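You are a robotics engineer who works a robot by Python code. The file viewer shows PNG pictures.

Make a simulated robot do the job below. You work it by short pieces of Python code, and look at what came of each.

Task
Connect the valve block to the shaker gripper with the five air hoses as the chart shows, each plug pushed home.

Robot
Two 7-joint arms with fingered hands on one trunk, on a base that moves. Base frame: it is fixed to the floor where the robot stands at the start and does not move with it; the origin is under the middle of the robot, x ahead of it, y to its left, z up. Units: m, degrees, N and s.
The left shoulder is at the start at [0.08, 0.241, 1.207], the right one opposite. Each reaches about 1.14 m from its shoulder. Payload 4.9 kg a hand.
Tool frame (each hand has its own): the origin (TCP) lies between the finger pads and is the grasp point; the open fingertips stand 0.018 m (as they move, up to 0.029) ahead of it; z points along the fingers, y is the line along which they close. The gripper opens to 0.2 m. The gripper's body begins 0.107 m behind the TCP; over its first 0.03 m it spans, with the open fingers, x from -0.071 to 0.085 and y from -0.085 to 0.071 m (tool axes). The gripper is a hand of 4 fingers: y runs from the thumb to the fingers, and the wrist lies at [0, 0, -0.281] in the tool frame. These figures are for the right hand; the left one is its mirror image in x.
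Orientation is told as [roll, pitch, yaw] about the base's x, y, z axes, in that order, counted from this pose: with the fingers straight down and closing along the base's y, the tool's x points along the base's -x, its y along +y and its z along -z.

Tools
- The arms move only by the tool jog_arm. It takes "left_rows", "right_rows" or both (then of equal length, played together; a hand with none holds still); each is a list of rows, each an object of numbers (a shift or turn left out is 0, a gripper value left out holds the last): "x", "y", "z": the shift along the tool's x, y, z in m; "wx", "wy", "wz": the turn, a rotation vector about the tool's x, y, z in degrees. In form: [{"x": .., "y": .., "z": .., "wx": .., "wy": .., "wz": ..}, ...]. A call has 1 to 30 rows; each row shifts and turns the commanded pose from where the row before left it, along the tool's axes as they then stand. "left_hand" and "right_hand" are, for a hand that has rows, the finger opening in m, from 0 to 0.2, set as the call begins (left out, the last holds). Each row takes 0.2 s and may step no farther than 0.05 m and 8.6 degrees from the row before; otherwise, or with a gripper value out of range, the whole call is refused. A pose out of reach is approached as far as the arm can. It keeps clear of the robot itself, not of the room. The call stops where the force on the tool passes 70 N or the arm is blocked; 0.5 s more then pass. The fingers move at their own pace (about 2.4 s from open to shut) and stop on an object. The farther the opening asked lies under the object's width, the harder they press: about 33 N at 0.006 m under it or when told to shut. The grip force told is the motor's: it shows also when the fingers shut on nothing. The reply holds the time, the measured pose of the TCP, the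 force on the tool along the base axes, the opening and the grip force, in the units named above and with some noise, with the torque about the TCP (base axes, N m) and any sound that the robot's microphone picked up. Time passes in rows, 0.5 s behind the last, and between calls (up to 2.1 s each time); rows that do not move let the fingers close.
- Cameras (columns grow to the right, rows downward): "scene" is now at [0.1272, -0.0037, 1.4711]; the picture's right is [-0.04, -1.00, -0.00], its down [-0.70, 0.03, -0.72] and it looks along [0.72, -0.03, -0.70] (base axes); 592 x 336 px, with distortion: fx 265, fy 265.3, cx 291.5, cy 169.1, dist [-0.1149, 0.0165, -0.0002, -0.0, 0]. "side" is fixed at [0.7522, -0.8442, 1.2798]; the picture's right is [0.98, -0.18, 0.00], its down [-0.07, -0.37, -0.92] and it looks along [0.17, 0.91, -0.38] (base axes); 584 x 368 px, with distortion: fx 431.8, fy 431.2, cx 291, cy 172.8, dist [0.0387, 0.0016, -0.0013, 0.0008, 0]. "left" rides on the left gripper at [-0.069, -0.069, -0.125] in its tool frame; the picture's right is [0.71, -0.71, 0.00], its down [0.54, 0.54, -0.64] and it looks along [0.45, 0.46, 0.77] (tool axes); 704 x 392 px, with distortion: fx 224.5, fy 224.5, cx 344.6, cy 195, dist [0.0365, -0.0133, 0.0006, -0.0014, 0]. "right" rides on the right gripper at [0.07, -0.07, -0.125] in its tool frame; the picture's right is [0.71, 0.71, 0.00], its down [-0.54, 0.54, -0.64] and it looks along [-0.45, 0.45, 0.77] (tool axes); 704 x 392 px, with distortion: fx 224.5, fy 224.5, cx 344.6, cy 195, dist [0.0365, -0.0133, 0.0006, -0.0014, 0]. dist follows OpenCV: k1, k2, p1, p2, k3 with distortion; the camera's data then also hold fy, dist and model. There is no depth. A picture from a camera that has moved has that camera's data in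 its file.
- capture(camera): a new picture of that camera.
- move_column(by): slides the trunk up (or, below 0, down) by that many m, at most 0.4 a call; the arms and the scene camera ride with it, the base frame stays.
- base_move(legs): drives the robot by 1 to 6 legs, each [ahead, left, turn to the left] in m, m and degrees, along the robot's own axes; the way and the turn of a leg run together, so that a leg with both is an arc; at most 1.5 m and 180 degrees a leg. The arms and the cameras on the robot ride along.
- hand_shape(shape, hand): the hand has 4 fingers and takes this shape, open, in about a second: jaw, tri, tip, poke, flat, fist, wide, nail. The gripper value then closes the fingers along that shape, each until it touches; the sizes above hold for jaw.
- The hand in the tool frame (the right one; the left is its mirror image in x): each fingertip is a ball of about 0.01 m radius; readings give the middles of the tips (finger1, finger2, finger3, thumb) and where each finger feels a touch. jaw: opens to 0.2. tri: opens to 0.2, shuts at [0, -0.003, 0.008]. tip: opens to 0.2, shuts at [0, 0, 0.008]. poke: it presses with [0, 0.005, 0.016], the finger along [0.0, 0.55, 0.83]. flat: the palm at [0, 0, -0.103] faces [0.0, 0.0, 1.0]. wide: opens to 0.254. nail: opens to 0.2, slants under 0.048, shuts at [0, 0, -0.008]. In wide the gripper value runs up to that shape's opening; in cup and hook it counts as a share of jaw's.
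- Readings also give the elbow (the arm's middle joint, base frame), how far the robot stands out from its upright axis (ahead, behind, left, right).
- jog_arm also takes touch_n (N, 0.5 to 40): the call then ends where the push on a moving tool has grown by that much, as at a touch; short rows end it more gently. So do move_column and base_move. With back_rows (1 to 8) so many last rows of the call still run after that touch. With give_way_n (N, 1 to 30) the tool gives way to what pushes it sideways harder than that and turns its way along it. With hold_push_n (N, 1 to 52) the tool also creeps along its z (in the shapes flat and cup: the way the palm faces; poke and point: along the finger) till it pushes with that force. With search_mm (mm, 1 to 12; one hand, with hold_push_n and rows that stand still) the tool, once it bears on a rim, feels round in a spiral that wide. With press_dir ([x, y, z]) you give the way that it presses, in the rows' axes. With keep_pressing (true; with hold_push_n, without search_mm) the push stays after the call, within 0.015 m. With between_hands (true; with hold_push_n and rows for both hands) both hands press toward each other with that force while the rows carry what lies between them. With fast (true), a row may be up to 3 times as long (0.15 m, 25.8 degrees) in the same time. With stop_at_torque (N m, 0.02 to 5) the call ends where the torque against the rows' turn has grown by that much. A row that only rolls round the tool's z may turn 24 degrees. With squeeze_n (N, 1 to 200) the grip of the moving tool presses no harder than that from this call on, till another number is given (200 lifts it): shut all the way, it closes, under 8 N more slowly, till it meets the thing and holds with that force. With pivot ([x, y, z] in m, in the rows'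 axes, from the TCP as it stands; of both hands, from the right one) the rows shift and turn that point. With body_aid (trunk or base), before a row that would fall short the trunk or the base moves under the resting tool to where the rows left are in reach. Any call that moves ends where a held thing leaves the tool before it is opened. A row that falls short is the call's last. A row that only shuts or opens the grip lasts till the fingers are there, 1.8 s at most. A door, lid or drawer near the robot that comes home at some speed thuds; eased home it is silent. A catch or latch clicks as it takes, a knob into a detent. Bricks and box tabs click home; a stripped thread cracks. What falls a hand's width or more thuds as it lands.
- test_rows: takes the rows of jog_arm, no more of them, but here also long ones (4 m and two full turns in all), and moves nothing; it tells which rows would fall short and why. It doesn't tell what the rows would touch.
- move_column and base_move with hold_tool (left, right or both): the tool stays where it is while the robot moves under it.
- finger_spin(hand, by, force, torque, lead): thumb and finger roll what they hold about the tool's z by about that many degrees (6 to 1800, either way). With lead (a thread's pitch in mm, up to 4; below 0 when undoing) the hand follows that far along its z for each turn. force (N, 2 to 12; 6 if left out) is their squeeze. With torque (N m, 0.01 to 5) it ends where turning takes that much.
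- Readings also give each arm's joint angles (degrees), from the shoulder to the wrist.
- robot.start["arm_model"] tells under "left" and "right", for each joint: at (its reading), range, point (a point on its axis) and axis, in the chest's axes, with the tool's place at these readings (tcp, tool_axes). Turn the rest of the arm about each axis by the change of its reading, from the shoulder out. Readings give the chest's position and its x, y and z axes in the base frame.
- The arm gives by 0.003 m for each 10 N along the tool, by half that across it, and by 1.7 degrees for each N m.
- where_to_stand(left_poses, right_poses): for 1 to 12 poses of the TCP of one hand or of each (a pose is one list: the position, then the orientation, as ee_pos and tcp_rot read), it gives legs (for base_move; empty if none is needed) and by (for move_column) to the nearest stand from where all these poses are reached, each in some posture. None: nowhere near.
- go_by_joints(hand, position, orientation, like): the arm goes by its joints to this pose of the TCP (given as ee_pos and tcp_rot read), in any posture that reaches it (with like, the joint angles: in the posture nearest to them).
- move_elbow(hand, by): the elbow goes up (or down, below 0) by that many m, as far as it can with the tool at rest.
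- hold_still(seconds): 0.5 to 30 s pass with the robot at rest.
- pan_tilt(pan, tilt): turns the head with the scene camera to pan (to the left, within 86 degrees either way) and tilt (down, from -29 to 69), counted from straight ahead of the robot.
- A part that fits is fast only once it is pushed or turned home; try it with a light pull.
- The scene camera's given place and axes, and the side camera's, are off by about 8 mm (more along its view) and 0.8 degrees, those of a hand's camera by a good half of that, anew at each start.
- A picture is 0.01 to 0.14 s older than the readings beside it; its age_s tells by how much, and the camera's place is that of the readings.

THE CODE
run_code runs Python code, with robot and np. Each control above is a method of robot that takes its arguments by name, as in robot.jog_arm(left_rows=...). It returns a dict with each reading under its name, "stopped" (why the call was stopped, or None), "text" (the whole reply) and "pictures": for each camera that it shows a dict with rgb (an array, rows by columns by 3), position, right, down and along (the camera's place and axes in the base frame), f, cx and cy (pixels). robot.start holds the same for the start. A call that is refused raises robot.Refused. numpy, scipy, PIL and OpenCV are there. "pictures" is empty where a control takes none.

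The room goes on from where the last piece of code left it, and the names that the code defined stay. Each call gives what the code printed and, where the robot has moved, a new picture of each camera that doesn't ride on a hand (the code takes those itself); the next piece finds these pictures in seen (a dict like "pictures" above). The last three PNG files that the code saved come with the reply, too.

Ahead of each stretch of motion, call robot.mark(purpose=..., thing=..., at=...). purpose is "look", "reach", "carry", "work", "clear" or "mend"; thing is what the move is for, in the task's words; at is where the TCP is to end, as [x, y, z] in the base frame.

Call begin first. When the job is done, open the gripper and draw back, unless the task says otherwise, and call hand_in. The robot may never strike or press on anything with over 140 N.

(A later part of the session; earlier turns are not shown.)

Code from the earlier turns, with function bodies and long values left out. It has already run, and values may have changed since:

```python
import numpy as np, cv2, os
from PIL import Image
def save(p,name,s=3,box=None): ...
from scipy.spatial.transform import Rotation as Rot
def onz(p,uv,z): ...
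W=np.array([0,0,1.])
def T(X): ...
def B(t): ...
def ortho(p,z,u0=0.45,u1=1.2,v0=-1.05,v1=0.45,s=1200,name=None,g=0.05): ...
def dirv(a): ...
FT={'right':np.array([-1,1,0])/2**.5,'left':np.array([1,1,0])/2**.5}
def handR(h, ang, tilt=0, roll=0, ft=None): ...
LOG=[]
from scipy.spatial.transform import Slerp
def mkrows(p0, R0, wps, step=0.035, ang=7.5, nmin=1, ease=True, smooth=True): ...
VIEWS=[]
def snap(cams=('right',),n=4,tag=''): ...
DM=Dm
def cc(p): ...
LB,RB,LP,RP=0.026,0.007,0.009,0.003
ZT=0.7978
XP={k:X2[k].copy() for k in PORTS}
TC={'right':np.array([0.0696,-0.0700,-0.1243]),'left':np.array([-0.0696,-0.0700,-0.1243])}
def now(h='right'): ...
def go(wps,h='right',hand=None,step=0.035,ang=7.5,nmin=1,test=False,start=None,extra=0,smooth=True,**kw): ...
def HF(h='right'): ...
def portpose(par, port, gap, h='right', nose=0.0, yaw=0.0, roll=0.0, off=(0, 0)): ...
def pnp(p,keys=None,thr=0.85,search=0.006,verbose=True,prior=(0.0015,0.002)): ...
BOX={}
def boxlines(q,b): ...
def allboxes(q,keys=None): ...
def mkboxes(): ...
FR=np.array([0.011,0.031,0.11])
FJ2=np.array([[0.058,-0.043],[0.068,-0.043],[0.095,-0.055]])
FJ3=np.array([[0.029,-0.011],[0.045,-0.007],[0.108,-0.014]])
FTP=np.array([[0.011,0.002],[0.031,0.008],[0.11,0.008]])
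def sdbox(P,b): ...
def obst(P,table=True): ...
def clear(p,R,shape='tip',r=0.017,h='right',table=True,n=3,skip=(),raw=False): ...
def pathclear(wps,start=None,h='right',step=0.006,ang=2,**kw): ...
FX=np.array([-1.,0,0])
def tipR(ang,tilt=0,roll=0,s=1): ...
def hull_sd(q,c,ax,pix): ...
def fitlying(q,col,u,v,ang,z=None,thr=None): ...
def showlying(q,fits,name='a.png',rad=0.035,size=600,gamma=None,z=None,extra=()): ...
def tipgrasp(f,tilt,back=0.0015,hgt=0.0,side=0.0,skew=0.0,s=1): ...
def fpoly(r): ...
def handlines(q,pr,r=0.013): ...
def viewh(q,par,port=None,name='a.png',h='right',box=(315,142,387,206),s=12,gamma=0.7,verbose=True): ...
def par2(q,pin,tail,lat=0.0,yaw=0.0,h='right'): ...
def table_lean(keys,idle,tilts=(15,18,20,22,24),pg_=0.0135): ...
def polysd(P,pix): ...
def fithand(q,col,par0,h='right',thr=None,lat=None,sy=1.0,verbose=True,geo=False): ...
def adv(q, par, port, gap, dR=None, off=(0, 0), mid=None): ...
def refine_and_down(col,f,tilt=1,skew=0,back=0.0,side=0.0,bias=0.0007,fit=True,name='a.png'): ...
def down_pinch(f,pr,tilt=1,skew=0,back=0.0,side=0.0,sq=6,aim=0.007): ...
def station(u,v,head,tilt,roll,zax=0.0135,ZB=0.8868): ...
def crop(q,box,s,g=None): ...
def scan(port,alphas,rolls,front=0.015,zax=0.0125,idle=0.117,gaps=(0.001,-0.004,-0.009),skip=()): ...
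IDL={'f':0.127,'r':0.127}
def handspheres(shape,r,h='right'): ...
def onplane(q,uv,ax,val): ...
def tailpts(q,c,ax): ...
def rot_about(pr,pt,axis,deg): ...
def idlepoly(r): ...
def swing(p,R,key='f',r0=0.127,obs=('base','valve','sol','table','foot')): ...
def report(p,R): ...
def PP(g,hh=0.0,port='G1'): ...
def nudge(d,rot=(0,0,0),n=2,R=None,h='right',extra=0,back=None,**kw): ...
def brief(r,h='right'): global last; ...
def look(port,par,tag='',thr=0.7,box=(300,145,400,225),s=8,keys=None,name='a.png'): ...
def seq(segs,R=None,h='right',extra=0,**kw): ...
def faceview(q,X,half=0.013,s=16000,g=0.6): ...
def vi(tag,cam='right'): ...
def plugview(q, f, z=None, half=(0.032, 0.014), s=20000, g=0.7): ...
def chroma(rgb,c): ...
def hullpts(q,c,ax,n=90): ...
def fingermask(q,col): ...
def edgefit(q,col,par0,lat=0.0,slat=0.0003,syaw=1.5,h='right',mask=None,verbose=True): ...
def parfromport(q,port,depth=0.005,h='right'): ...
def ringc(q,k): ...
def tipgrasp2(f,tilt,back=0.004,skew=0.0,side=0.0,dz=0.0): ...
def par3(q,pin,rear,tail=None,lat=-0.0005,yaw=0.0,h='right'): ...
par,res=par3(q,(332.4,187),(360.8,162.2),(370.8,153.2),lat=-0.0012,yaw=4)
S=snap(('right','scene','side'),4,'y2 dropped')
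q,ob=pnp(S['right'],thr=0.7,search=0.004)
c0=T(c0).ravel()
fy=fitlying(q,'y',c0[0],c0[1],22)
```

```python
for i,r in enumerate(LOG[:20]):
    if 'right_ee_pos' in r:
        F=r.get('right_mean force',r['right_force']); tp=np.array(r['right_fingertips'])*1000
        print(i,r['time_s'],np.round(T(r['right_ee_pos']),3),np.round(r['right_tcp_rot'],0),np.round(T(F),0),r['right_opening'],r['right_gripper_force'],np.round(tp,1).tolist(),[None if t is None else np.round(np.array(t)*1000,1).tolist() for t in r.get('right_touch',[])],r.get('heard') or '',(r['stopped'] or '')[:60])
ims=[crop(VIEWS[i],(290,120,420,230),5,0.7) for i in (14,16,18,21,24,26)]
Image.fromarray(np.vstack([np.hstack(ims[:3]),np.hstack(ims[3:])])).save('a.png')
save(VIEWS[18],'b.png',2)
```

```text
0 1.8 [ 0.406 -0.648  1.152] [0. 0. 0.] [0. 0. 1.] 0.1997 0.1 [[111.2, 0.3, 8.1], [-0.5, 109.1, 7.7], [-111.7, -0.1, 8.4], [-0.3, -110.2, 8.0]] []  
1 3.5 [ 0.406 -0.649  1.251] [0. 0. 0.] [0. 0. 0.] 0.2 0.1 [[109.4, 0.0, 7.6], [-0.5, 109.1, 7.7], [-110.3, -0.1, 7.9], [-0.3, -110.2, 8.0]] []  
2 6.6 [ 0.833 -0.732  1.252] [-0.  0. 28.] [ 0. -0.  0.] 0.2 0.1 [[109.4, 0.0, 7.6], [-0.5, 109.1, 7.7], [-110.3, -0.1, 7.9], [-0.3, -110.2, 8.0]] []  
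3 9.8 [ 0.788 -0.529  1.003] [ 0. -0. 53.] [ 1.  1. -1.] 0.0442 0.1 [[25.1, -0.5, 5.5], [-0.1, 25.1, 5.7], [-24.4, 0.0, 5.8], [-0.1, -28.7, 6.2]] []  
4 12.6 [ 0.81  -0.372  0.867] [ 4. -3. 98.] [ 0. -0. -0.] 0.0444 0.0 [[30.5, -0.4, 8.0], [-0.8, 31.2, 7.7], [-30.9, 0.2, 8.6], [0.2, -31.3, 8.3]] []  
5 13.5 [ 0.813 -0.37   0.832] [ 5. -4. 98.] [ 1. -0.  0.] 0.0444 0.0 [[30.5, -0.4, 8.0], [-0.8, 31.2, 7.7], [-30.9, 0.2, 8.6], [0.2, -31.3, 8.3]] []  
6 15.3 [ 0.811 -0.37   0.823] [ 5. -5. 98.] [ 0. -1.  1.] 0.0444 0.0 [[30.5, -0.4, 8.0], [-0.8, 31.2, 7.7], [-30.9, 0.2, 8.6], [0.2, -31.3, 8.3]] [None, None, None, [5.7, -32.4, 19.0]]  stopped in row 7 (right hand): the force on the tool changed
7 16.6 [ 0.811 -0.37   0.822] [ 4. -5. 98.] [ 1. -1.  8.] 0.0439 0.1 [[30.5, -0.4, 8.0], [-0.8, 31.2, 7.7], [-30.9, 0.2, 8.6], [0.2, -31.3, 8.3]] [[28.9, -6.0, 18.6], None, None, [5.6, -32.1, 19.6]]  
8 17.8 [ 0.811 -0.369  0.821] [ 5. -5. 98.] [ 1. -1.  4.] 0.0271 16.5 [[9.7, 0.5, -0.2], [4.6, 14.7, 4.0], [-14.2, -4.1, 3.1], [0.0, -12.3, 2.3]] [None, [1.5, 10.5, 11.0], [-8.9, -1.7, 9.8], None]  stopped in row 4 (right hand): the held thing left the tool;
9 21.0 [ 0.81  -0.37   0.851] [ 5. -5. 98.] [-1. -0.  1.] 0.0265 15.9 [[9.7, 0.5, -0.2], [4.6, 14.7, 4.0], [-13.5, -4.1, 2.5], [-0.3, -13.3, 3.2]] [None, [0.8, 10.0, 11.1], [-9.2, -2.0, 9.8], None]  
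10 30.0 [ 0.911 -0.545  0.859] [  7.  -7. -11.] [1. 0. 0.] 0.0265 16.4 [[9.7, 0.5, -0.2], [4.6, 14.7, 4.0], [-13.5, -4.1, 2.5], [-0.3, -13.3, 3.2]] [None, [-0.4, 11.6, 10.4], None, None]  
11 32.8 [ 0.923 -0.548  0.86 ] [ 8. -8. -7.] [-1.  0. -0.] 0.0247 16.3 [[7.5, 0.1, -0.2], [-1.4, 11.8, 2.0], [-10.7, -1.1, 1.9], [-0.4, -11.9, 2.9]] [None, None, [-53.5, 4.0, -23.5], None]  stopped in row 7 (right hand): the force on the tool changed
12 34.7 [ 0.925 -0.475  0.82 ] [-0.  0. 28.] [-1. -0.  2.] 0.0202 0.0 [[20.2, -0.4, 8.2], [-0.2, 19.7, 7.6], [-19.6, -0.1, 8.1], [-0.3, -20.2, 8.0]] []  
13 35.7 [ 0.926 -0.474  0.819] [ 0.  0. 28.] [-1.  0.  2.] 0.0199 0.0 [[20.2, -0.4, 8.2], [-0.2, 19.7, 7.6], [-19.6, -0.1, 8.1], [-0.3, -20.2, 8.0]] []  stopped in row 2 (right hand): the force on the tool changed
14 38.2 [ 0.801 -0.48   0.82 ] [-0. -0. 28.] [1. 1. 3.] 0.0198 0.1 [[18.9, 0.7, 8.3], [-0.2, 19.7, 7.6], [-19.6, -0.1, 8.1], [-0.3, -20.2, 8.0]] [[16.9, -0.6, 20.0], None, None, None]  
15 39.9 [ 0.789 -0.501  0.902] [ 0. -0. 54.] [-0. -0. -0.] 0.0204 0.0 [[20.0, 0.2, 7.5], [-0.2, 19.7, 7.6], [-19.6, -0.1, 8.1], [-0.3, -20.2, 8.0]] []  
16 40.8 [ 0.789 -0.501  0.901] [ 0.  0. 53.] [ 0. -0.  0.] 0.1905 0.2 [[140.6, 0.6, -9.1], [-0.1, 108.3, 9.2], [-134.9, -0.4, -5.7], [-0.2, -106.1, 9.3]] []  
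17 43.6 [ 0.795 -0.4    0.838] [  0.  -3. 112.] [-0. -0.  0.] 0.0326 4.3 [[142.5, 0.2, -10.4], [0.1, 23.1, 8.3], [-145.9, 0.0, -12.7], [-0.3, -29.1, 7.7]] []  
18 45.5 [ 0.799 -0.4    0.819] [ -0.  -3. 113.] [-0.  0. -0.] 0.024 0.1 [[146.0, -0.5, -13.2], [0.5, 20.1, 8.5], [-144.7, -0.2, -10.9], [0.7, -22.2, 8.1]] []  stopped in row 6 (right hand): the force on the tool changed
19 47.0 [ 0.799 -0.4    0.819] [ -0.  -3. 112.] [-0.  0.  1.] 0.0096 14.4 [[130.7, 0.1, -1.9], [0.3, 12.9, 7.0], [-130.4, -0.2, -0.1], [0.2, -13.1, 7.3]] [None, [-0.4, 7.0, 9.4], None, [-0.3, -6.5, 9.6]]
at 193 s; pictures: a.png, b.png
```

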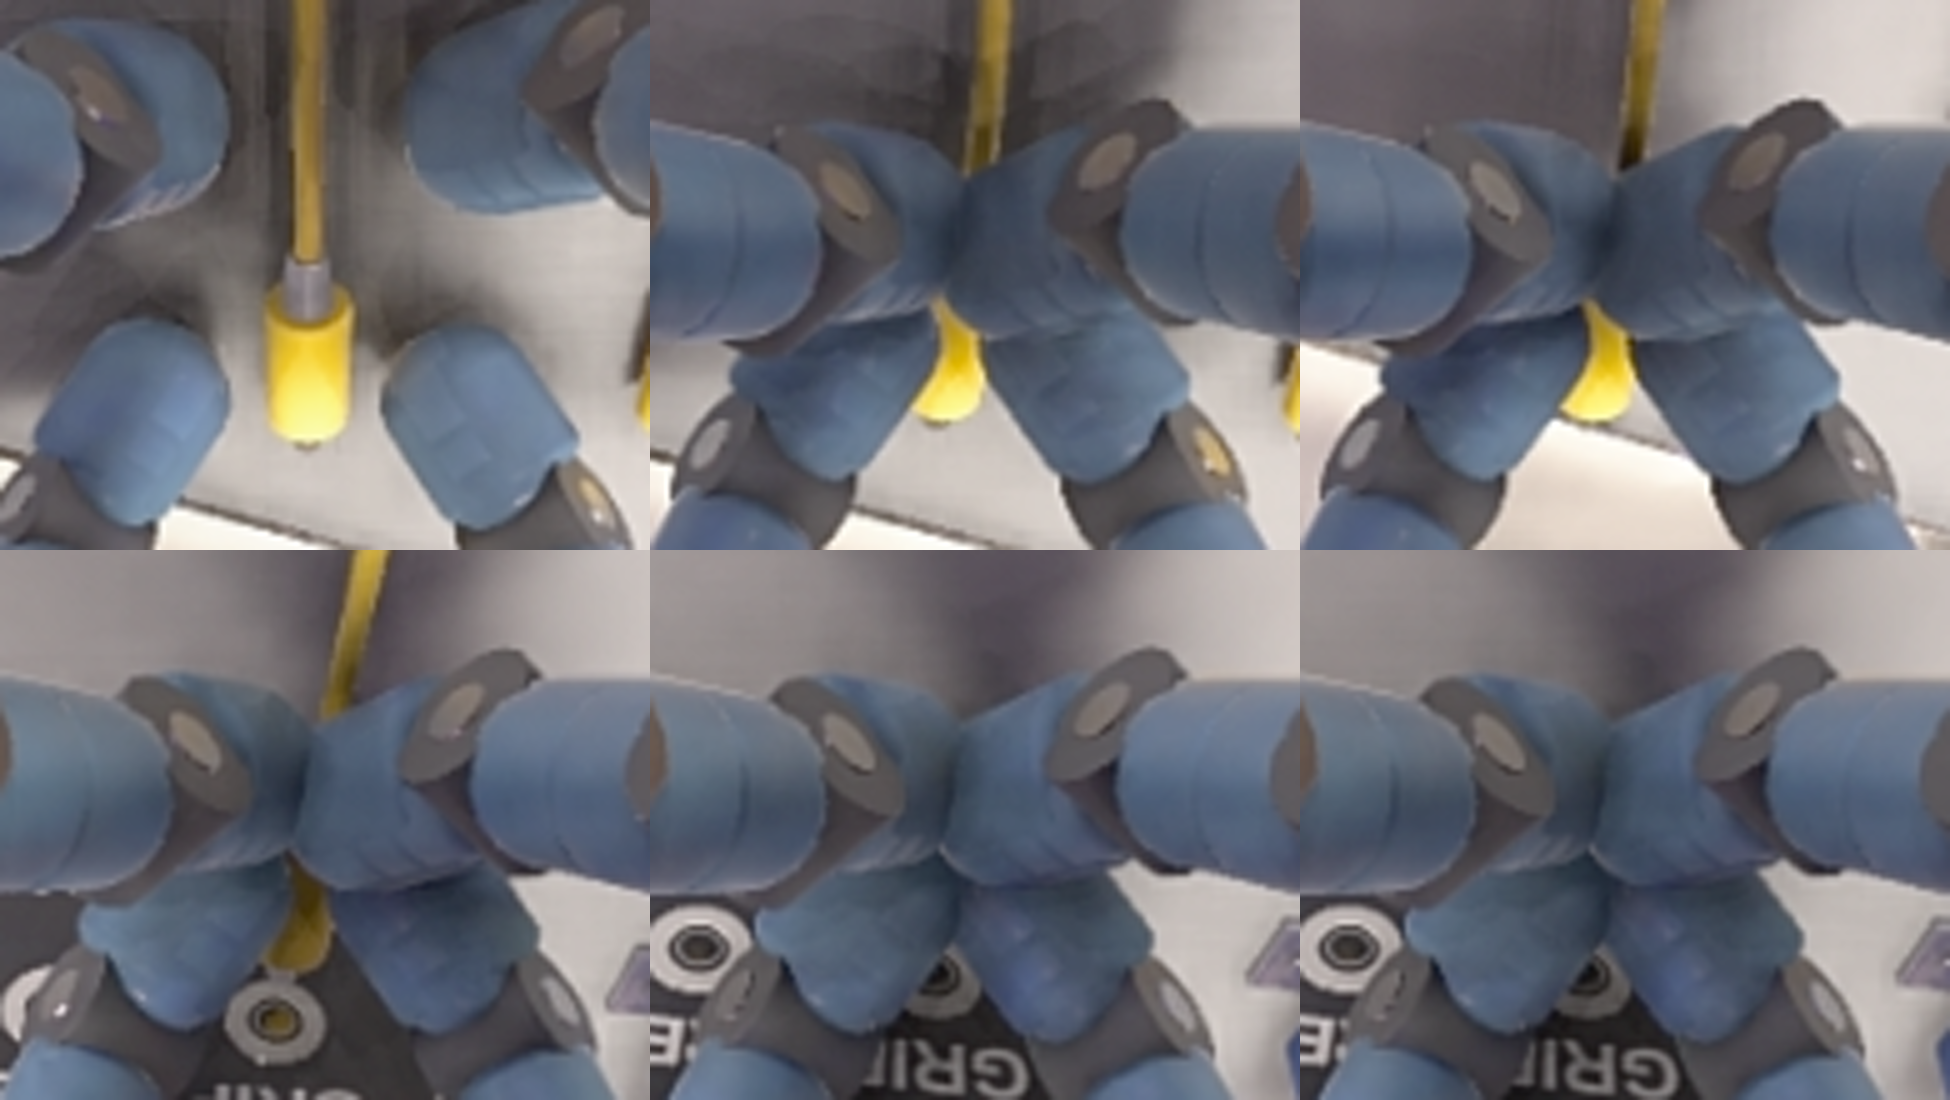

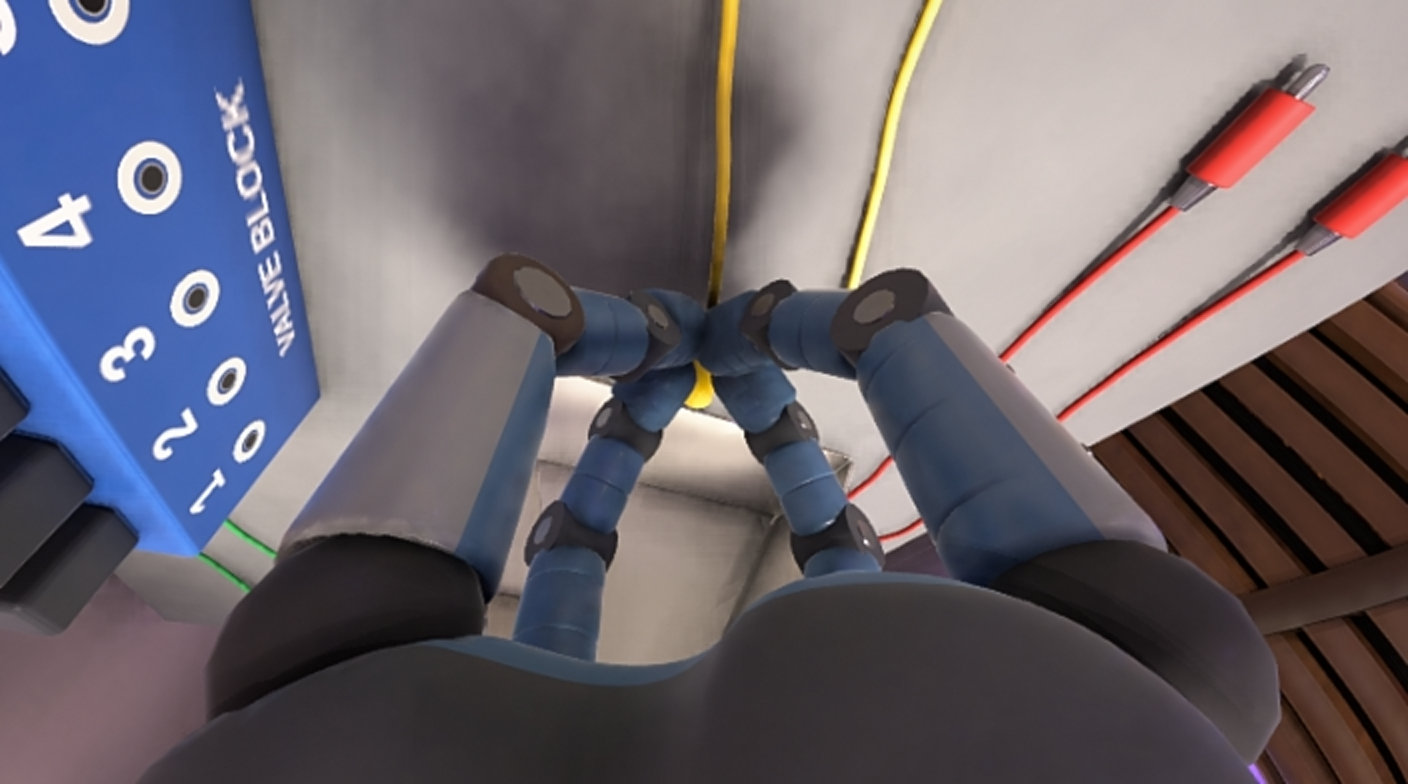

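```python
FT['right']=np.array([-1,1,0])/np.sqrt(2); FT['left']=np.array([1,1,0])/np.sqrt(2)
for k in list(BOX):
    if k.startswith('sol'): b=list(BOX[k]); b[1]=1.031; b[5]=0.9216; BOX[k]=tuple(b)
DZ=W*0.0024
def jawspheres(s=None,h='right',ss=None):
    # hand frame (front,left,up); s=None: squeezed on the plug
    S=[];N=[]
    for nm,sf,sl in [('UL',1,1),('UR',1,-1),('LL',-1,1),('LR',-1,-1)]:
        if s is None:
            P=fpoly(0.0145 if sf<0 else 0.011).copy(); P[3,1]=0.0035 if sf<0 else 0.001; P[2,1]-=0.002
            Q=np.c_[sf*P[:,0]/2**.5,sl*P[:,0]/2**.5,-P[:,1]]
            if sf<0: Q+=np.outer([0,0.5,0.9,1],[0.0031,sl*0.0031,0])
        else:
            P=fpoly(s*2**.5); Q=np.c_[sf*P[:,0]/2**.5,sl*P[:,0]/2**.5,-P[:,1]]
        for i in range(3):
            for t in np.linspace(0,1,14 if i<2 else 6): S.append(list(Q[i]+t*(Q[i+1]-Q[i]))+[0.0105]); N.append(nm+str(i))
    for z,rr in [(-0.113,0.059),(-0.13,0.059),(-0.145,0.055),(-0.16,0.042)]:
        for a in np.arange(0,360,12): S.append([rr*np.cos(np.radians(a)),rr*np.sin(np.radians(a)),-z,0.010]); N.append('palm')
    for z in np.arange(-0.17,-0.29,-0.015): S.append([0,0,-z,0.040]); N.append('wrist')
    S.append([0,0,0.281,0.055]); N.append('wristball')
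    S.append([-0.103,0,0.131,0.018]); N.append('cam')
    S=np.array(S); S[:,:3]=S[:,:3]@HF(h).T
    return S,N
DONE=['G1']
def jclear(p,R,s=None,h='right',n=3,table=True,plugs=True,skip=None):
    S,N=jawspheres(s,h); P=T(S[:,:3]@R.T+p-DZ); o=obst(P,table); out=[]
    if plugs:
        for k in DONE:
            if k==skip: continue
            c=T(XP[k]); rr=np.hypot(P[:,1]-c[1],P[:,2]-c[2]); a=c[0]-P[:,0]
            o['plug'+k]=np.minimum(np.hypot(np.maximum(a-0.026,0),np.maximum(rr-0.007,0)),np.hypot(np.maximum(a-0.037,0),np.maximum(rr-0.004,0)))
    for k,d in o.items():
        d=d-S[:,3]; i=d.argmin(); out.append((round(float(d[i])*1000,1),k,N[i]))
    out.sort(); return out[:n]
def jpath(wps,s=None,start=None,h='right',step=0.008,ang=2,**kw):
    p0,R0=now(h) if start is None else start
    rows=mkrows(p0,R0,wps,step,ang,ease=False); p,R=p0.copy(),R0.copy(); best={}
    for i,w in enumerate(rows):
        p=p+R@np.array([w['x'],w['y'],w['z']]); R=R@Rot.from_rotvec([w['wx'],w['wy'],w['wz']],degrees=True).as_matrix()
        for d,k,nm in jclear(p,R,s,h,n=5,**kw):
            if k not in best or d<best[k][0]: best[k]=(d,k,nm,round((i+1)/len(rows),2))
    return sorted(best.values())[:5]
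def parguess(t,front=0.022):
    a=np.array([np.cos(np.radians(t)),0,-np.sin(np.radians(t))]); dn=np.array([-np.sin(np.radians(t)),0,-np.cos(np.radians(t))])
    return np.r_[np.array([-0.0071,0,-0.0035-0.0022])+dn*0.0045+a*front,0,-t]
DONE=['G1','G2','G3','G4','G5','V1','V2','V3','V4','V5']
for t in (35,45):
    pj=parguess(t); print('tilt',t)
    for k,rolls in (('V1',(30,40,50,60)),('V2',(20,30,40,50)),('V3',(0,10,20,30)),('V4',(0,10)),('G3',(0,))):
        for roll in rolls:
            print(k,roll,[jclear(*portpose(pj,XP[k],g,roll=roll),n=3,skip=k) for g in (-0.009,)],jclear(*portpose(pj,XP[k],0.02,roll=roll),n=1,skip=k))
DONE=['G1']
```

```text
tilt 35
V1 30 [[(-2.7, 'valve', 'UL1'), (-0.9, 'plugV2', 'UR1'), (10.2, 'chart', 'wrist')]] [(-0.9, 'chart', 'wrist')]
V1 40 [[(-7.6, 'plugV2', 'UR1'), (-2.7, 'valve', 'UL1'), (7.9, 'plugV3', 'UR1')]] [(-4.6, 'plugV2', 'UR1')]
V1 50 [[(-10.5, 'plugV2', 'UR1'), (-5.6, 'plugV3', 'UR1'), (-2.7, 'valve', 'UL1')]] [(-10.5, 'plugV2', 'UR1')]
V1 60 [[(-10.5, 'plugV2', 'UR1'), (-10.5, 'plugV3', 'UR0'), (-2.7, 'valve', 'UL1')]] [(-10.4, 'plugV2', 'UR1')]
V2 20 [[(-2.7, 'valve', 'UL1'), (-0.5, 'plugV3', 'LR1'), (10.5, 'plugV1', 'LL1')]] [(4.2, 'chart', 'cam')]
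V2 30 [[(-2.7, 'valve', 'UL1'), (-0.9, 'plugV3', 'UR1'), (11.0, 'sol2', 'UL1')]] [(2.1, 'plugV3', 'UR1')]
V2 40 [[(-7.6, 'plugV3', 'UR1'), (-2.7, 'valve', 'UL1'), (7.9, 'plugV4', 'UR1')]] [(-4.6, 'plugV3', 'UR1')]
V2 50 [[(-10.5, 'plugV3', 'UR1'), (-5.6, 'plugV4', 'UR1'), (-2.7, 'valve', 'UL1')]] [(-10.5, 'plugV3', 'UR1')]
V3 0 [[(-11.3, 'chart', 'wrist'), (-2.7, 'valve', 'UR1'), (2.5, 'plugV2', 'LL1')]] [(-11.3, 'chart', 'wrist')]
V3 10 [[(-2.7, 'valve', 'UL1'), (0.1, 'plugV4', 'LR1'), (6.2, 'plugV2', 'LL1')]] [(14.5, 'plugV4', 'UR2')]
V3 20 [[(-2.7, 'valve', 'UL1'), (-0.5, 'plugV4', 'LR1'), (10.5, 'plugV2', 'LL1')]] [(8.7, 'plugV4', 'UR2')]
V3 30 [[(-2.7, 'valve', 'UL1'), (-0.9, 'plugV4', 'UR1'), (11.1, 'sol3', 'UL1')]] [(2.1, 'plugV4', 'UR1')]
V4 0 [[(-2.6, 'valve', 'UR1'), (2.5, 'plugV3', 'LL1'), (2.5, 'plugV5', 'LR1')]] [(17.2, 'plugV3', 'LL2')]
V4 10 [[(-2.6, 'valve', 'UL1'), (0.1, 'plugV5', 'LR1'), (6.2, 'plugV3', 'LL1')]] [(14.5, 'plugV5', 'UR2')]
G3 0 [[(-2.7, 'base', 'UL1'), (2.5, 'plugG2', 'LL1'), (2.5, 'plugG4', 'LR1')]] [(17.2, 'plugG2', 'LL2')]
tilt 45
V1 30 [[(-7.6, 'chart', 'wrist'), (0.4, 'plugV2', 'UR1'), (2.3, 'valve', 'UR1')]] [(-16.6, 'chart', 'wrist')]
V1 40 [[(-6.5, 'plugV2', 'UR1'), (2.3, 'valve', 'UL1'), (8.5, 'plugV3', 'UR1')]] [(-2.0, 'plugV2', 'UR1')]
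V1 50 [[(-10.5, 'plugV2', 'UR1'), (-5.0, 'plugV3', 'UR1'), (2.3, 'valve', 'UR1')]] [(-5.7, 'plugV2', 'UR1')]
V1 60 [[(-10.5, 'plugV2', 'UR1'), (-10.5, 'plugV3', 'UR0'), (2.3, 'valve', 'UL1')]] [(-5.7, 'plugV2', 'UR1')]
V2 20 [[(1.6, 'plugV3', 'LR1'), (2.3, 'valve', 'UL1'), (5.0, 'chart', 'wrist')]] [(-1.7, 'chart', 'wrist')]
V2 30 [[(0.4, 'plugV3', 'UR1'), (2.3, 'valve', 'UR1'), (12.2, 'plugV1', 'LL1')]] [(4.2, 'plugV3', 'UR1')]
V2 40 [[(-6.5, 'plugV3', 'UR1'), (2.3, 'valve', 'UL1'), (8.5, 'plugV4', 'UR1')]] [(-2.0, 'plugV3', 'UR1')]
V2 50 [[(-10.5, 'plugV3', 'UR1'), (-5.0, 'plugV4', 'UR1'), (2.3, 'valve', 'UL1')]] [(-5.7, 'plugV3', 'UR1')]
V3 0 [[(-11.3, 'chart', 'wrist'), (1.6, 'plugV2', 'LL1'), (1.6, 'plugV4', 'LR1')]] [(-11.3, 'chart', 'wrist')]
V3 10 [[(0.6, 'plugV4', 'LR1'), (2.4, 'valve', 'UL1'), (4.3, 'plugV2', 'LL1')]] [(11.7, 'chart', 'palm')]
V3 20 [[(1.6, 'plugV4', 'LR1'), (2.4, 'valve', 'UL1'), (8.0, 'plugV2', 'LL1')]] [(10.5, 'plugV4', 'UR2')]
V3 30 [[(0.4, 'plugV4', 'UR1'), (2.4, 'valve', 'UL1'), (12.2, 'plugV2', 'LL1')]] [(4.2, 'plugV4', 'UR1')]
V4 0 [[(1.6, 'plugV3', 'LL1'), (1.6, 'plugV5', 'LR1'), (2.4, 'valve', 'UL1')]] [(17.3, 'plugV5', 'LR2')]
V4 10 [[(0.6, 'plugV5', 'LR1'), (2.4, 'valve', 'UL1'), (4.3, 'plugV3', 'LL1')]] [(16.3, 'plugV5', 'UR2')]
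G3 0 [[(1.6, 'plugG2', 'LL1'), (1.6, 'plugG4', 'LR1'), (2.3, 'base', 'UL1')]] [(17.4, 'plugG2', 'LL2')]
at 193 s; pictures: none, as the robot has not moved
```

```python
DONE=['G1','V2']
for t in (38,41,45):
    pj=parguess(t)
    for roll in (25,30,35):
        print(t,roll,[ (yw,jclear(*portpose(pj,XP['V1'],-0.009,roll=roll,yaw=yw),n=2,skip='V1'),jclear(*portpose(pj,XP['V1'],0.008,roll=roll,yaw=yw),n=1,skip='V1')[0]) for yw in (0,4)])
DONE=['G1']
def jgrasp(f,t=45,back=0.009,s=0.0164,skew=0.0,side=0.0,dz=0.0,h='right'):
    # pose with the two lower tips (each s from the middle) on the table, 'back' behind the plug's middle
    R=handR(h,f[2]+skew,t); M=B([f[0],f[1],0])-back*dirv(f[2])+side*dirv(f[2]+90)+W*(0.8003+0.0113+dz)
    return M-R@HF(h)@np.array([-s,0,-0.0078]),R
for t in (45,):
    pr_=jgrasp(fy,t,back=0.050,s=0.009); print('rake start',T(pr_[0]),jclear(*pr_,s=0.009,n=4))
    pr_=jgrasp(fy,t,back=0.050,s=0.009,skew=10); print('rake start',T(pr_[0]),jclear(*pr_,s=0.009,n=4))
    go([pr_],test=True,step=0.049,ang=8.4)
hp=[T(onz(q,uv,ZT+0.003)).ravel() for uv in [(381,112),(386,100)]]; print(hp)
ortho(q,ZT+0.002,0.74,0.98,-0.46,-0.20,3000,'a.png',g=0.02)
```

```text
38 25 [(0, [(-9.5, 'chart', 'wrist'), (-1.3, 'valve', 'UL1')], (-14.5, 'chart', 'wrist')), (4, [(-2.7, 'valve', 'UR1'), (-2.0, 'plugV2', 'LR1')], (-5.1, 'chart', 'wrist'))]
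38 30 [(0, [(-1.3, 'valve', 'UL1'), (-0.5, 'plugV2', 'UR1')], (-1.5, 'chart', 'wrist')), (4, [(-2.7, 'valve', 'UR1'), (-1.4, 'plugV2', 'UR1')], (-1.4, 'plugV2', 'UR1'))]
38 35 [(0, [(-3.8, 'plugV2', 'UR1'), (-1.3, 'valve', 'UL1')], (-3.8, 'plugV2', 'UR1')), (4, [(-4.8, 'plugV2', 'UR1'), (-2.7, 'valve', 'UR1')], (-4.8, 'plugV2', 'UR1'))]
41 25 [(0, [(-14.5, 'chart', 'wrist'), (0.3, 'valve', 'UL1')], (-19.4, 'chart', 'wrist')), (4, [(-3.6, 'chart', 'wrist'), (-1.2, 'valve', 'UR1')], (-9.1, 'chart', 'wrist'))]
41 30 [(0, [(-0.8, 'chart', 'wrist'), (-0.0, 'plugV2', 'UR1')], (-6.6, 'chart', 'wrist')), (4, [(-1.2, 'valve', 'UR1'), (-1.0, 'plugV2', 'UR1')], (-1.0, 'plugV2', 'UR1'))]
41 35 [(0, [(-3.5, 'plugV2', 'UR1'), (0.3, 'valve', 'UL1')], (-3.2, 'plugV2', 'UR1')), (4, [(-4.5, 'plugV2', 'UR1'), (-1.2, 'valve', 'UR1')], (-4.5, 'plugV2', 'UR1'))]
45 25 [(0, [(-20.8, 'chart', 'wrist'), (2.3, 'valve', 'UL1')], (-25.3, 'chart', 'wrist')), (4, [(-8.9, 'chart', 'wrist'), (0.3, 'plugV2', 'LR1')], (-14.1, 'chart', 'wrist'))]
45 30 [(0, [(-7.6, 'chart', 'wrist'), (0.4, 'plugV2', 'UR1')], (-13.0, 'chart', 'wrist')), (4, [(-0.7, 'plugV2', 'UR2'), (0.8, 'valve', 'UR1')], (-2.1, 'chart', 'wrist'))]
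45 35 [(0, [(-3.0, 'plugV2', 'UR1'), (2.3, 'valve', 'UL1')], (-2.1, 'plugV2', 'UR1')), (4, [(-4.1, 'plugV2', 'UR1'), (0.8, 'valve', 'UR1')], (-3.7, 'plugV2', 'UR1'))]
rake start [ 0.8948 -0.2923  0.8235] [(0.8, 'foot', 'LL1'), (1.4, 'table', 'LL2'), (12.7, 'chart', 'palm'), (38.7, 'valve', 'UR1')]
rake start [ 0.8947 -0.2922  0.8235] [(0.4, 'foot', 'LL1'), (1.4, 'table', 'LL2'), (23.2, 'chart', 'palm'), (33.7, 'valve', 'UR0')]
6 every row is in reach
right fingertips at the last pose, as now bent (base frame): [[0.814, 0.149, 0.76], [0.922, 0.178, 0.825], [1.037, 0.185, 0.891], [0.931, 0.165, 0.814]]
[array([ 0.9078, -0.2838,  0.8008]), array([ 0.8982, -0.2883,  0.8008])]
at 195 s; pictures: scene, side, a.png
```

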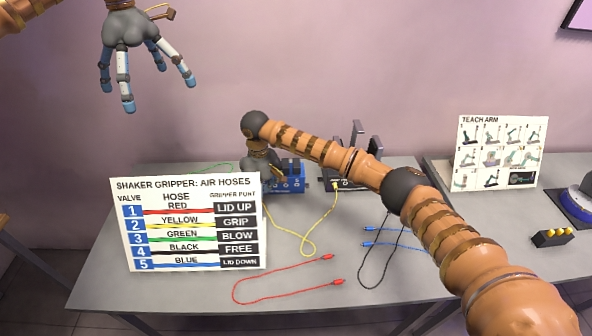

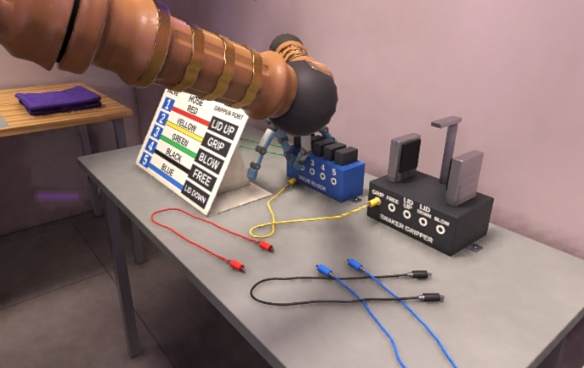

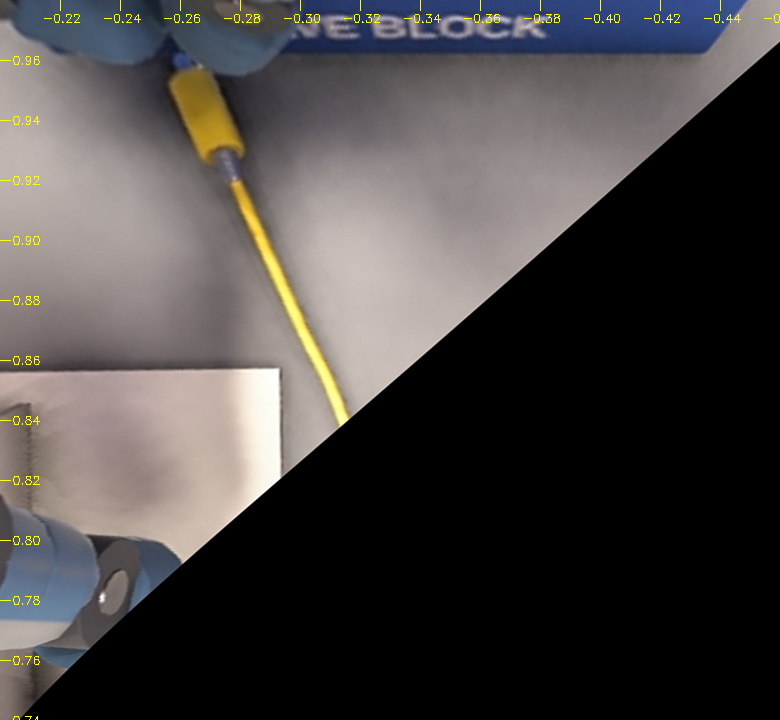

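```python
p0,R0=now()
Rj=handR('right',35,45)
FT['right']=FX.copy(); IDL['f']=IDL['r']=0.132
Rm=Slerp([0,1],Rot.from_matrix([R0,Rj]))([0.15,0.55]).as_matrix()
wps=[(p0+B([0.001,-0.004,0.030]),R0),(B([0.925,-0.315,0.932]),Rm[0]),(B([0.885,-0.355,0.935]),Rm[1]),(B([0.865,-0.36,0.92]),Rj)]
print(pathclear(wps,shape='tip',r=0.010))
FT['right']=np.array([-1,1,0])/np.sqrt(2)
print(jclear(*wps[-1],s=0.078,n=4))
robot.mark(purpose='mend',thing='dropped yellow hose plug',at=[float(x) for x in wps[-1][0]])
go(wps,test=True)
```

```text
[(6.2, 'sol2', 'f-x1', 0.03), (10.5, 'valve', 'f+y2', 0.1), (10.8, 'chart', 'palm', 0.55), (13.6, 'sol3', 'f-x1', 0.03), (24.1, 'sol1', 'f+y1', 0.1)]
[(24.0, 'chart', 'UL0'), (38.1, 'sol5', 'UR2'), (38.7, 'sol4', 'UR2'), (48.6, 'table', 'LL2')]
8 every row is in reach
right fingertips at the last pose, as now bent (base frame): [[0.82, 0.077, 0.856], [0.929, 0.104, 0.921], [1.043, 0.11, 0.988], [0.937, 0.091, 0.91]]
at 197 s; pictures: scene, side
```

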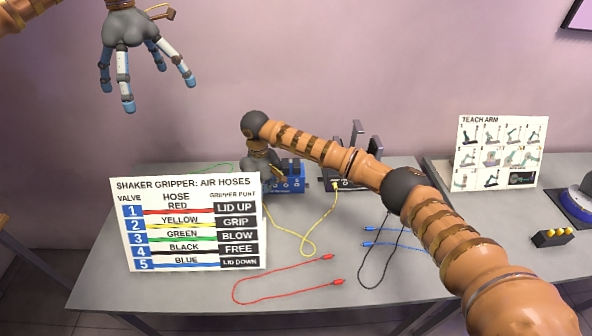

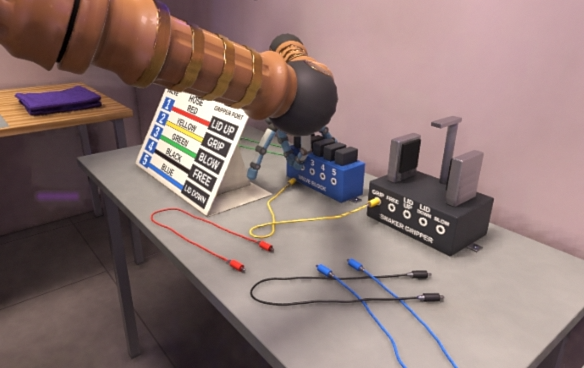

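```python
FT['right']=FX.copy()
wps=[(p0+B([0.001,-0.004,0.030]),R0),(B([0.930,-0.328,0.933]),Rm[0]),(B([0.895,-0.368,0.937]),Rm[1]),(B([0.865,-0.368,0.92]),Rj)]
pc=pathclear(wps,shape='tip',r=0.010); print(pc)
FT['right']=np.array([-1,1,0])/np.sqrt(2)
assert min(c[0] for c in pc)>5
robot.mark(purpose='mend',thing='dropped yellow hose plug',at=[float(x) for x in wps[-1][0]])
r=go(wps,step=0.025,ang=6)
r=robot.hand_shape(shape='jaw',hand='right'); brief(r)
S=snap(('right',),4,'jaw open'); q,ob=pnp(S['right'],thr=0.7,search=0.006)
save(q,'a.png',2)
```

```text
[(6.0, 'sol2', 'f-x1', 0.03), (11.2, 'valve', 'f+y2', 0.09), (13.6, 'sol3', 'f-x1', 0.03), (24.0, 'chart', 'palm', 0.5), (24.4, 'sol1', 'f+y1', 0.16)]
t 201.7 stop None | T [ 0.8637 -0.3695  0.9233] rpy [35.4, -30.2, 8.4] F [ 0.5 -0.4 -0.8] M [ 0.02 -0.02  0.04] open 0.0002 grip 3.4 q [50.6, 44.2, -88.7, 120.4, 29.2, -70.9, -19.5] elb [ 0.48 -0.81  0.99] {"right joints allow a turn about the tool's z of": [230.0, -260.0]}
 settled [ 0.863  -0.3696  0.9219] err [-2.  -1.6  1.9] [ 0.12 -0.26 -0.13]
t 202.6 T [ 0.8635 -0.3681  0.9215] [35.4, -30.2, 8.5] F [-0.2  1.3  0.2] M [-0.01 -0.03 -0.01] open 0.1907 grip 0.1 stop None heard None
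   touch [] tips [[112.5, -0.9, 7.4], [-0.6, 100.3, 11.1], [-111.0, 0.9, 7.8], [-0.5, -106.3, 10.3]]
pnp [('V1', np.float64(0.88)), ('V2', np.float64(0.89)), ('V3', np.float64(0.89)), ('V4', np.float64(0.88)), ('V5', np.float64(0.87))] shift [-0.3 -1.6 -0.2] [ 0.04 -0.02 -0.05] res [-0.03 -0.06  0.06 -0.04 -0.01  0.07  0.04  0.02 -0.06 -0.01]
at 203 s; pictures: scene, side, a.png
```

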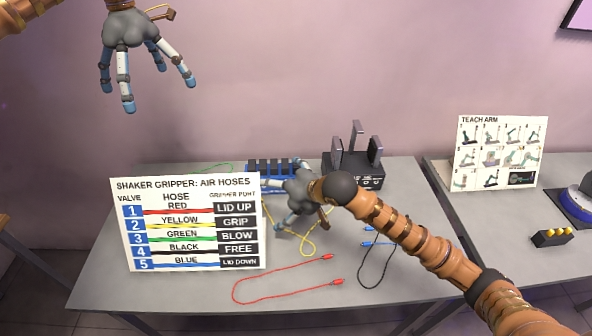

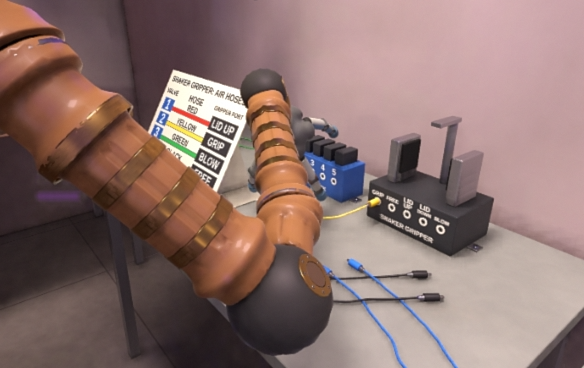

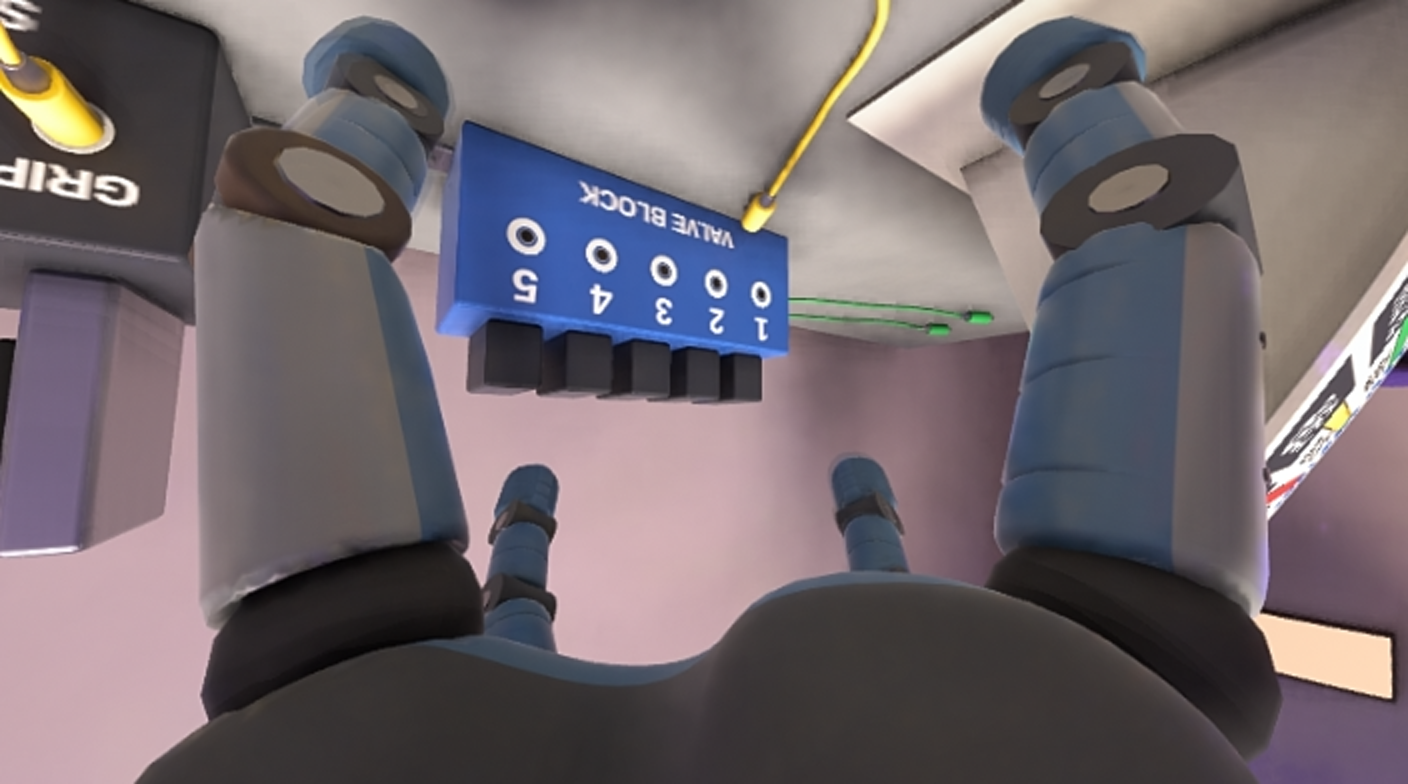

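```python
fy2=fitlying(q,'y',*fy); print(fy2)
ortho(q,ZT+0.002,0.80,0.98,-0.40,-0.20,3500,'b.png',g=0.02)
fh=(0.8945,-0.2905,35)
pk,Rk=jgrasp(fh,45,back=0.0,s=0.0088); print(T(pk))
wps=[(B([0.872,-0.335,0.895]),Rk),(pk+W*0.018,Rk)]
print(jpath(wps[:1],s=0.07),jpath(wps[1:],s=0.035,start=wps[0]),jclear(pk,Rk,s=0.009))
robot.mark(purpose='mend',thing='yellow hose, to pull its plug clear of the valve block',at=[float(x) for x in pk])
r=go(wps,hand=0.005,step=0.010,squeeze_n=14)
brief(r)
S=snap(('right',),4,'rake above'); q,ob=pnp(S['right'],thr=0.7,search=0.006)
save(q,'a.png',2)
```

```text
(np.float64(0.935431682339628), np.float64(-0.2740063115190653), np.float64(19.637026055229157))
[ 0.8951 -0.2901  0.8233]
[(13.3, 'sol4', 'UR2', 1.0), (20.2, 'chart', 'palm', 1.0), (21.3, 'sol3', 'UR2', 1.0), (25.5, 'foot', 'LL2', 1.0), (28.6, 'sol5', 'UR2', 0.67)] [(-3.4, 'foot', 'LL2', 1.0), (0.2, 'table', 'LL2', 1.0), (9.7, 'chart', 'palm', 0.8), (11.9, 'valve', 'UR2', 1.0), (28.8, 'sol3', 'UR1', 1.0)] [(0.4, 'foot', 'LL1'), (1.3, 'table', 'LL2'), (22.1, 'chart', 'palm')]
t 205.8 stop None | T [ 0.8954 -0.2885  0.8389] rpy [35.2, -30.0, 8.8] F [-0.5 -0.4  0.3] M [-0.03  0.01  0.02] open 0.0131 grip 6.7 q [38.3, 41.0, -87.7, 105.8, 21.9, -62.8, -16.7] elb [ 0.5  -0.75  0.97] {"right joints allow a turn about the tool's z of": [220.0, -250.0]}
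 settled [ 0.893  -0.2903  0.8391] err [-2.1 -0.2 -2.2] [-0.08 -0.01  0.03]
t 205.8 T [ 0.8954 -0.2885  0.8389] [35.2, -30.0, 8.8] F [-0.5 -0.4  0.3] M [-0.03  0.01  0.02] open 0.0131 grip 6.7 stop None heard None
   touch [] tips [[11.0, -1.7, 7.1], [-0.3, 12.2, 7.0], [-11.3, -0.9, 6.6], [0.2, -16.0, 6.7]]
pnp [('V5', np.float64(0.84))] shift [-0.1 -0.7 -0.2] [ 0.   -0.01  0.  ] res [-0. -0.]
at 206 s; pictures: scene, side, b.png, a.png
```

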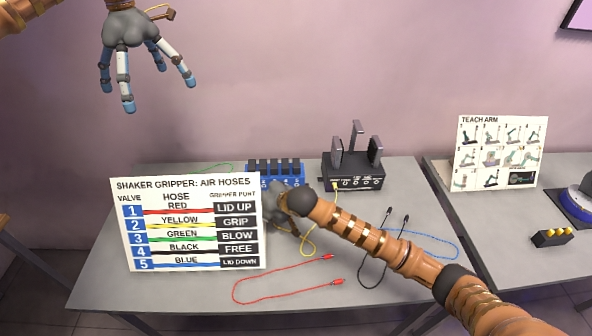

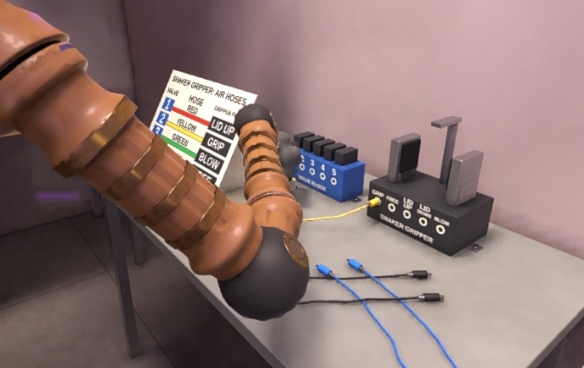

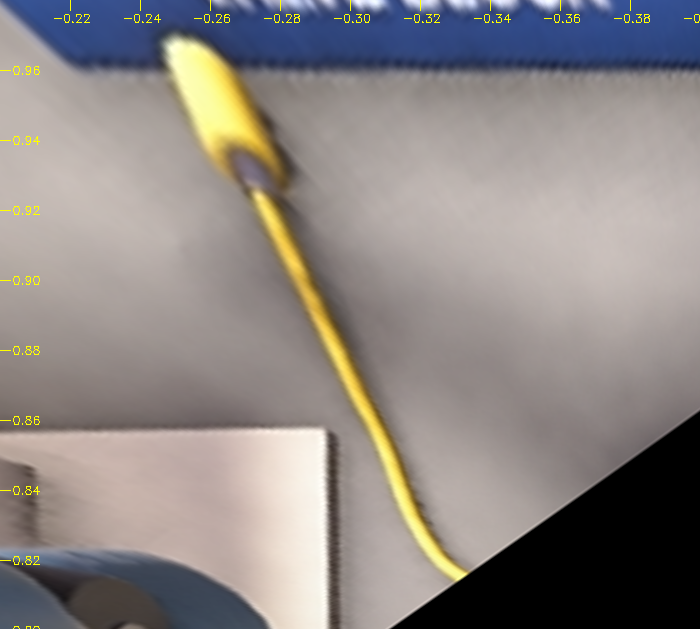

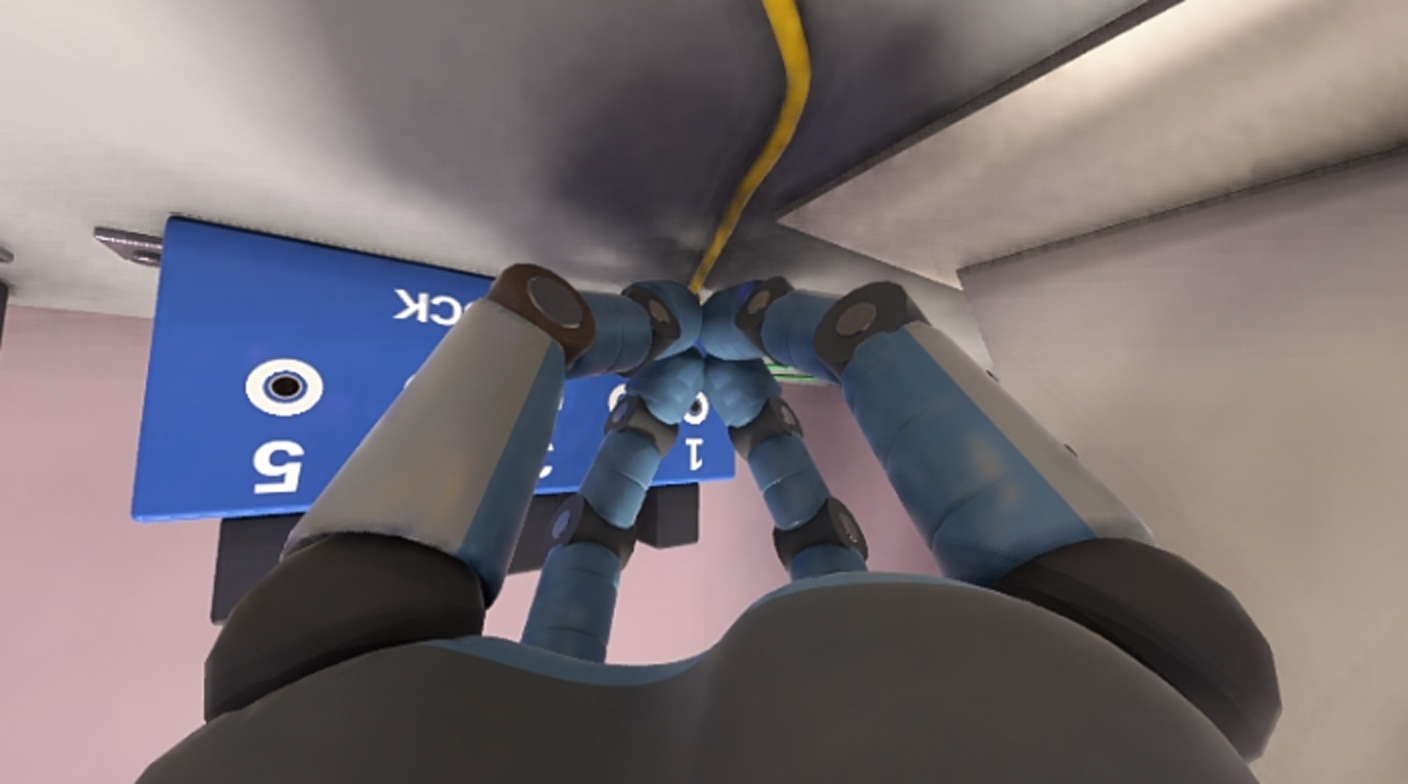

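```python
r=seq([((0.5,0,-12),3),((0,0,-8),4)],touch_n=2.5)
Rk_=now()[1]; pd=[float(x) for x in Rk_.T@(-W)]
if r['stopped']:
    r=seq([((-2,-4,0),1),((-62,-104,0),9),((-2,-3,0),1)],hold_push_n=2.5,press_dir=pd)
S=snap(('right',),4,'raked'); save(S['right'],'a.png',2)
print({k:[ (j['range']) for j in robot.start['arm_model'][k]['joints']] if 'joints' in robot.start['arm_model'][k] else list(robot.start['arm_model'][k].keys()) for k in ('right',)})
```

```text
t 207.8 T [ 0.8958 -0.2894  0.825 ] [35.2, -30.0, 8.8] F [0.1 0.2 1. ] M [ 0.   -0.04 -0.01] open 0.0056 grip 0.0 stop stopped in row 7 (right hand): the force on the tool changed by as much as was asked; the commanded pose now lies on the row's line, as far along as the tool got heard None
   touch [None, None, None, [2.4, -8.6, 13.6]] tips [[13.0, -0.3, 7.6], [0.2, 12.9, 9.3], [-13.7, 0.3, 8.7], [0.3, -12.1, 8.3]]
t 210.7 T [ 0.8298 -0.4005  0.8222] [35.2, -30.2, 8.7] F [-0.7 -0.3  4.1] M [-0.01  0.02 -0.01] open 0.0057 grip 0.0 stop None heard None
   touch [None, None, None, [3.3, -10.2, 16.1]] tips [[13.0, -0.3, 7.6], [0.2, 12.9, 9.3], [-13.7, 0.3, 8.7], [0.3, -12.1, 8.3]]
{'right': ['at', 'range', 'point', 'axis', 'slides', 'tcp', 'tool_axes']}
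at 211 s; pictures: scene, side, a.png
```

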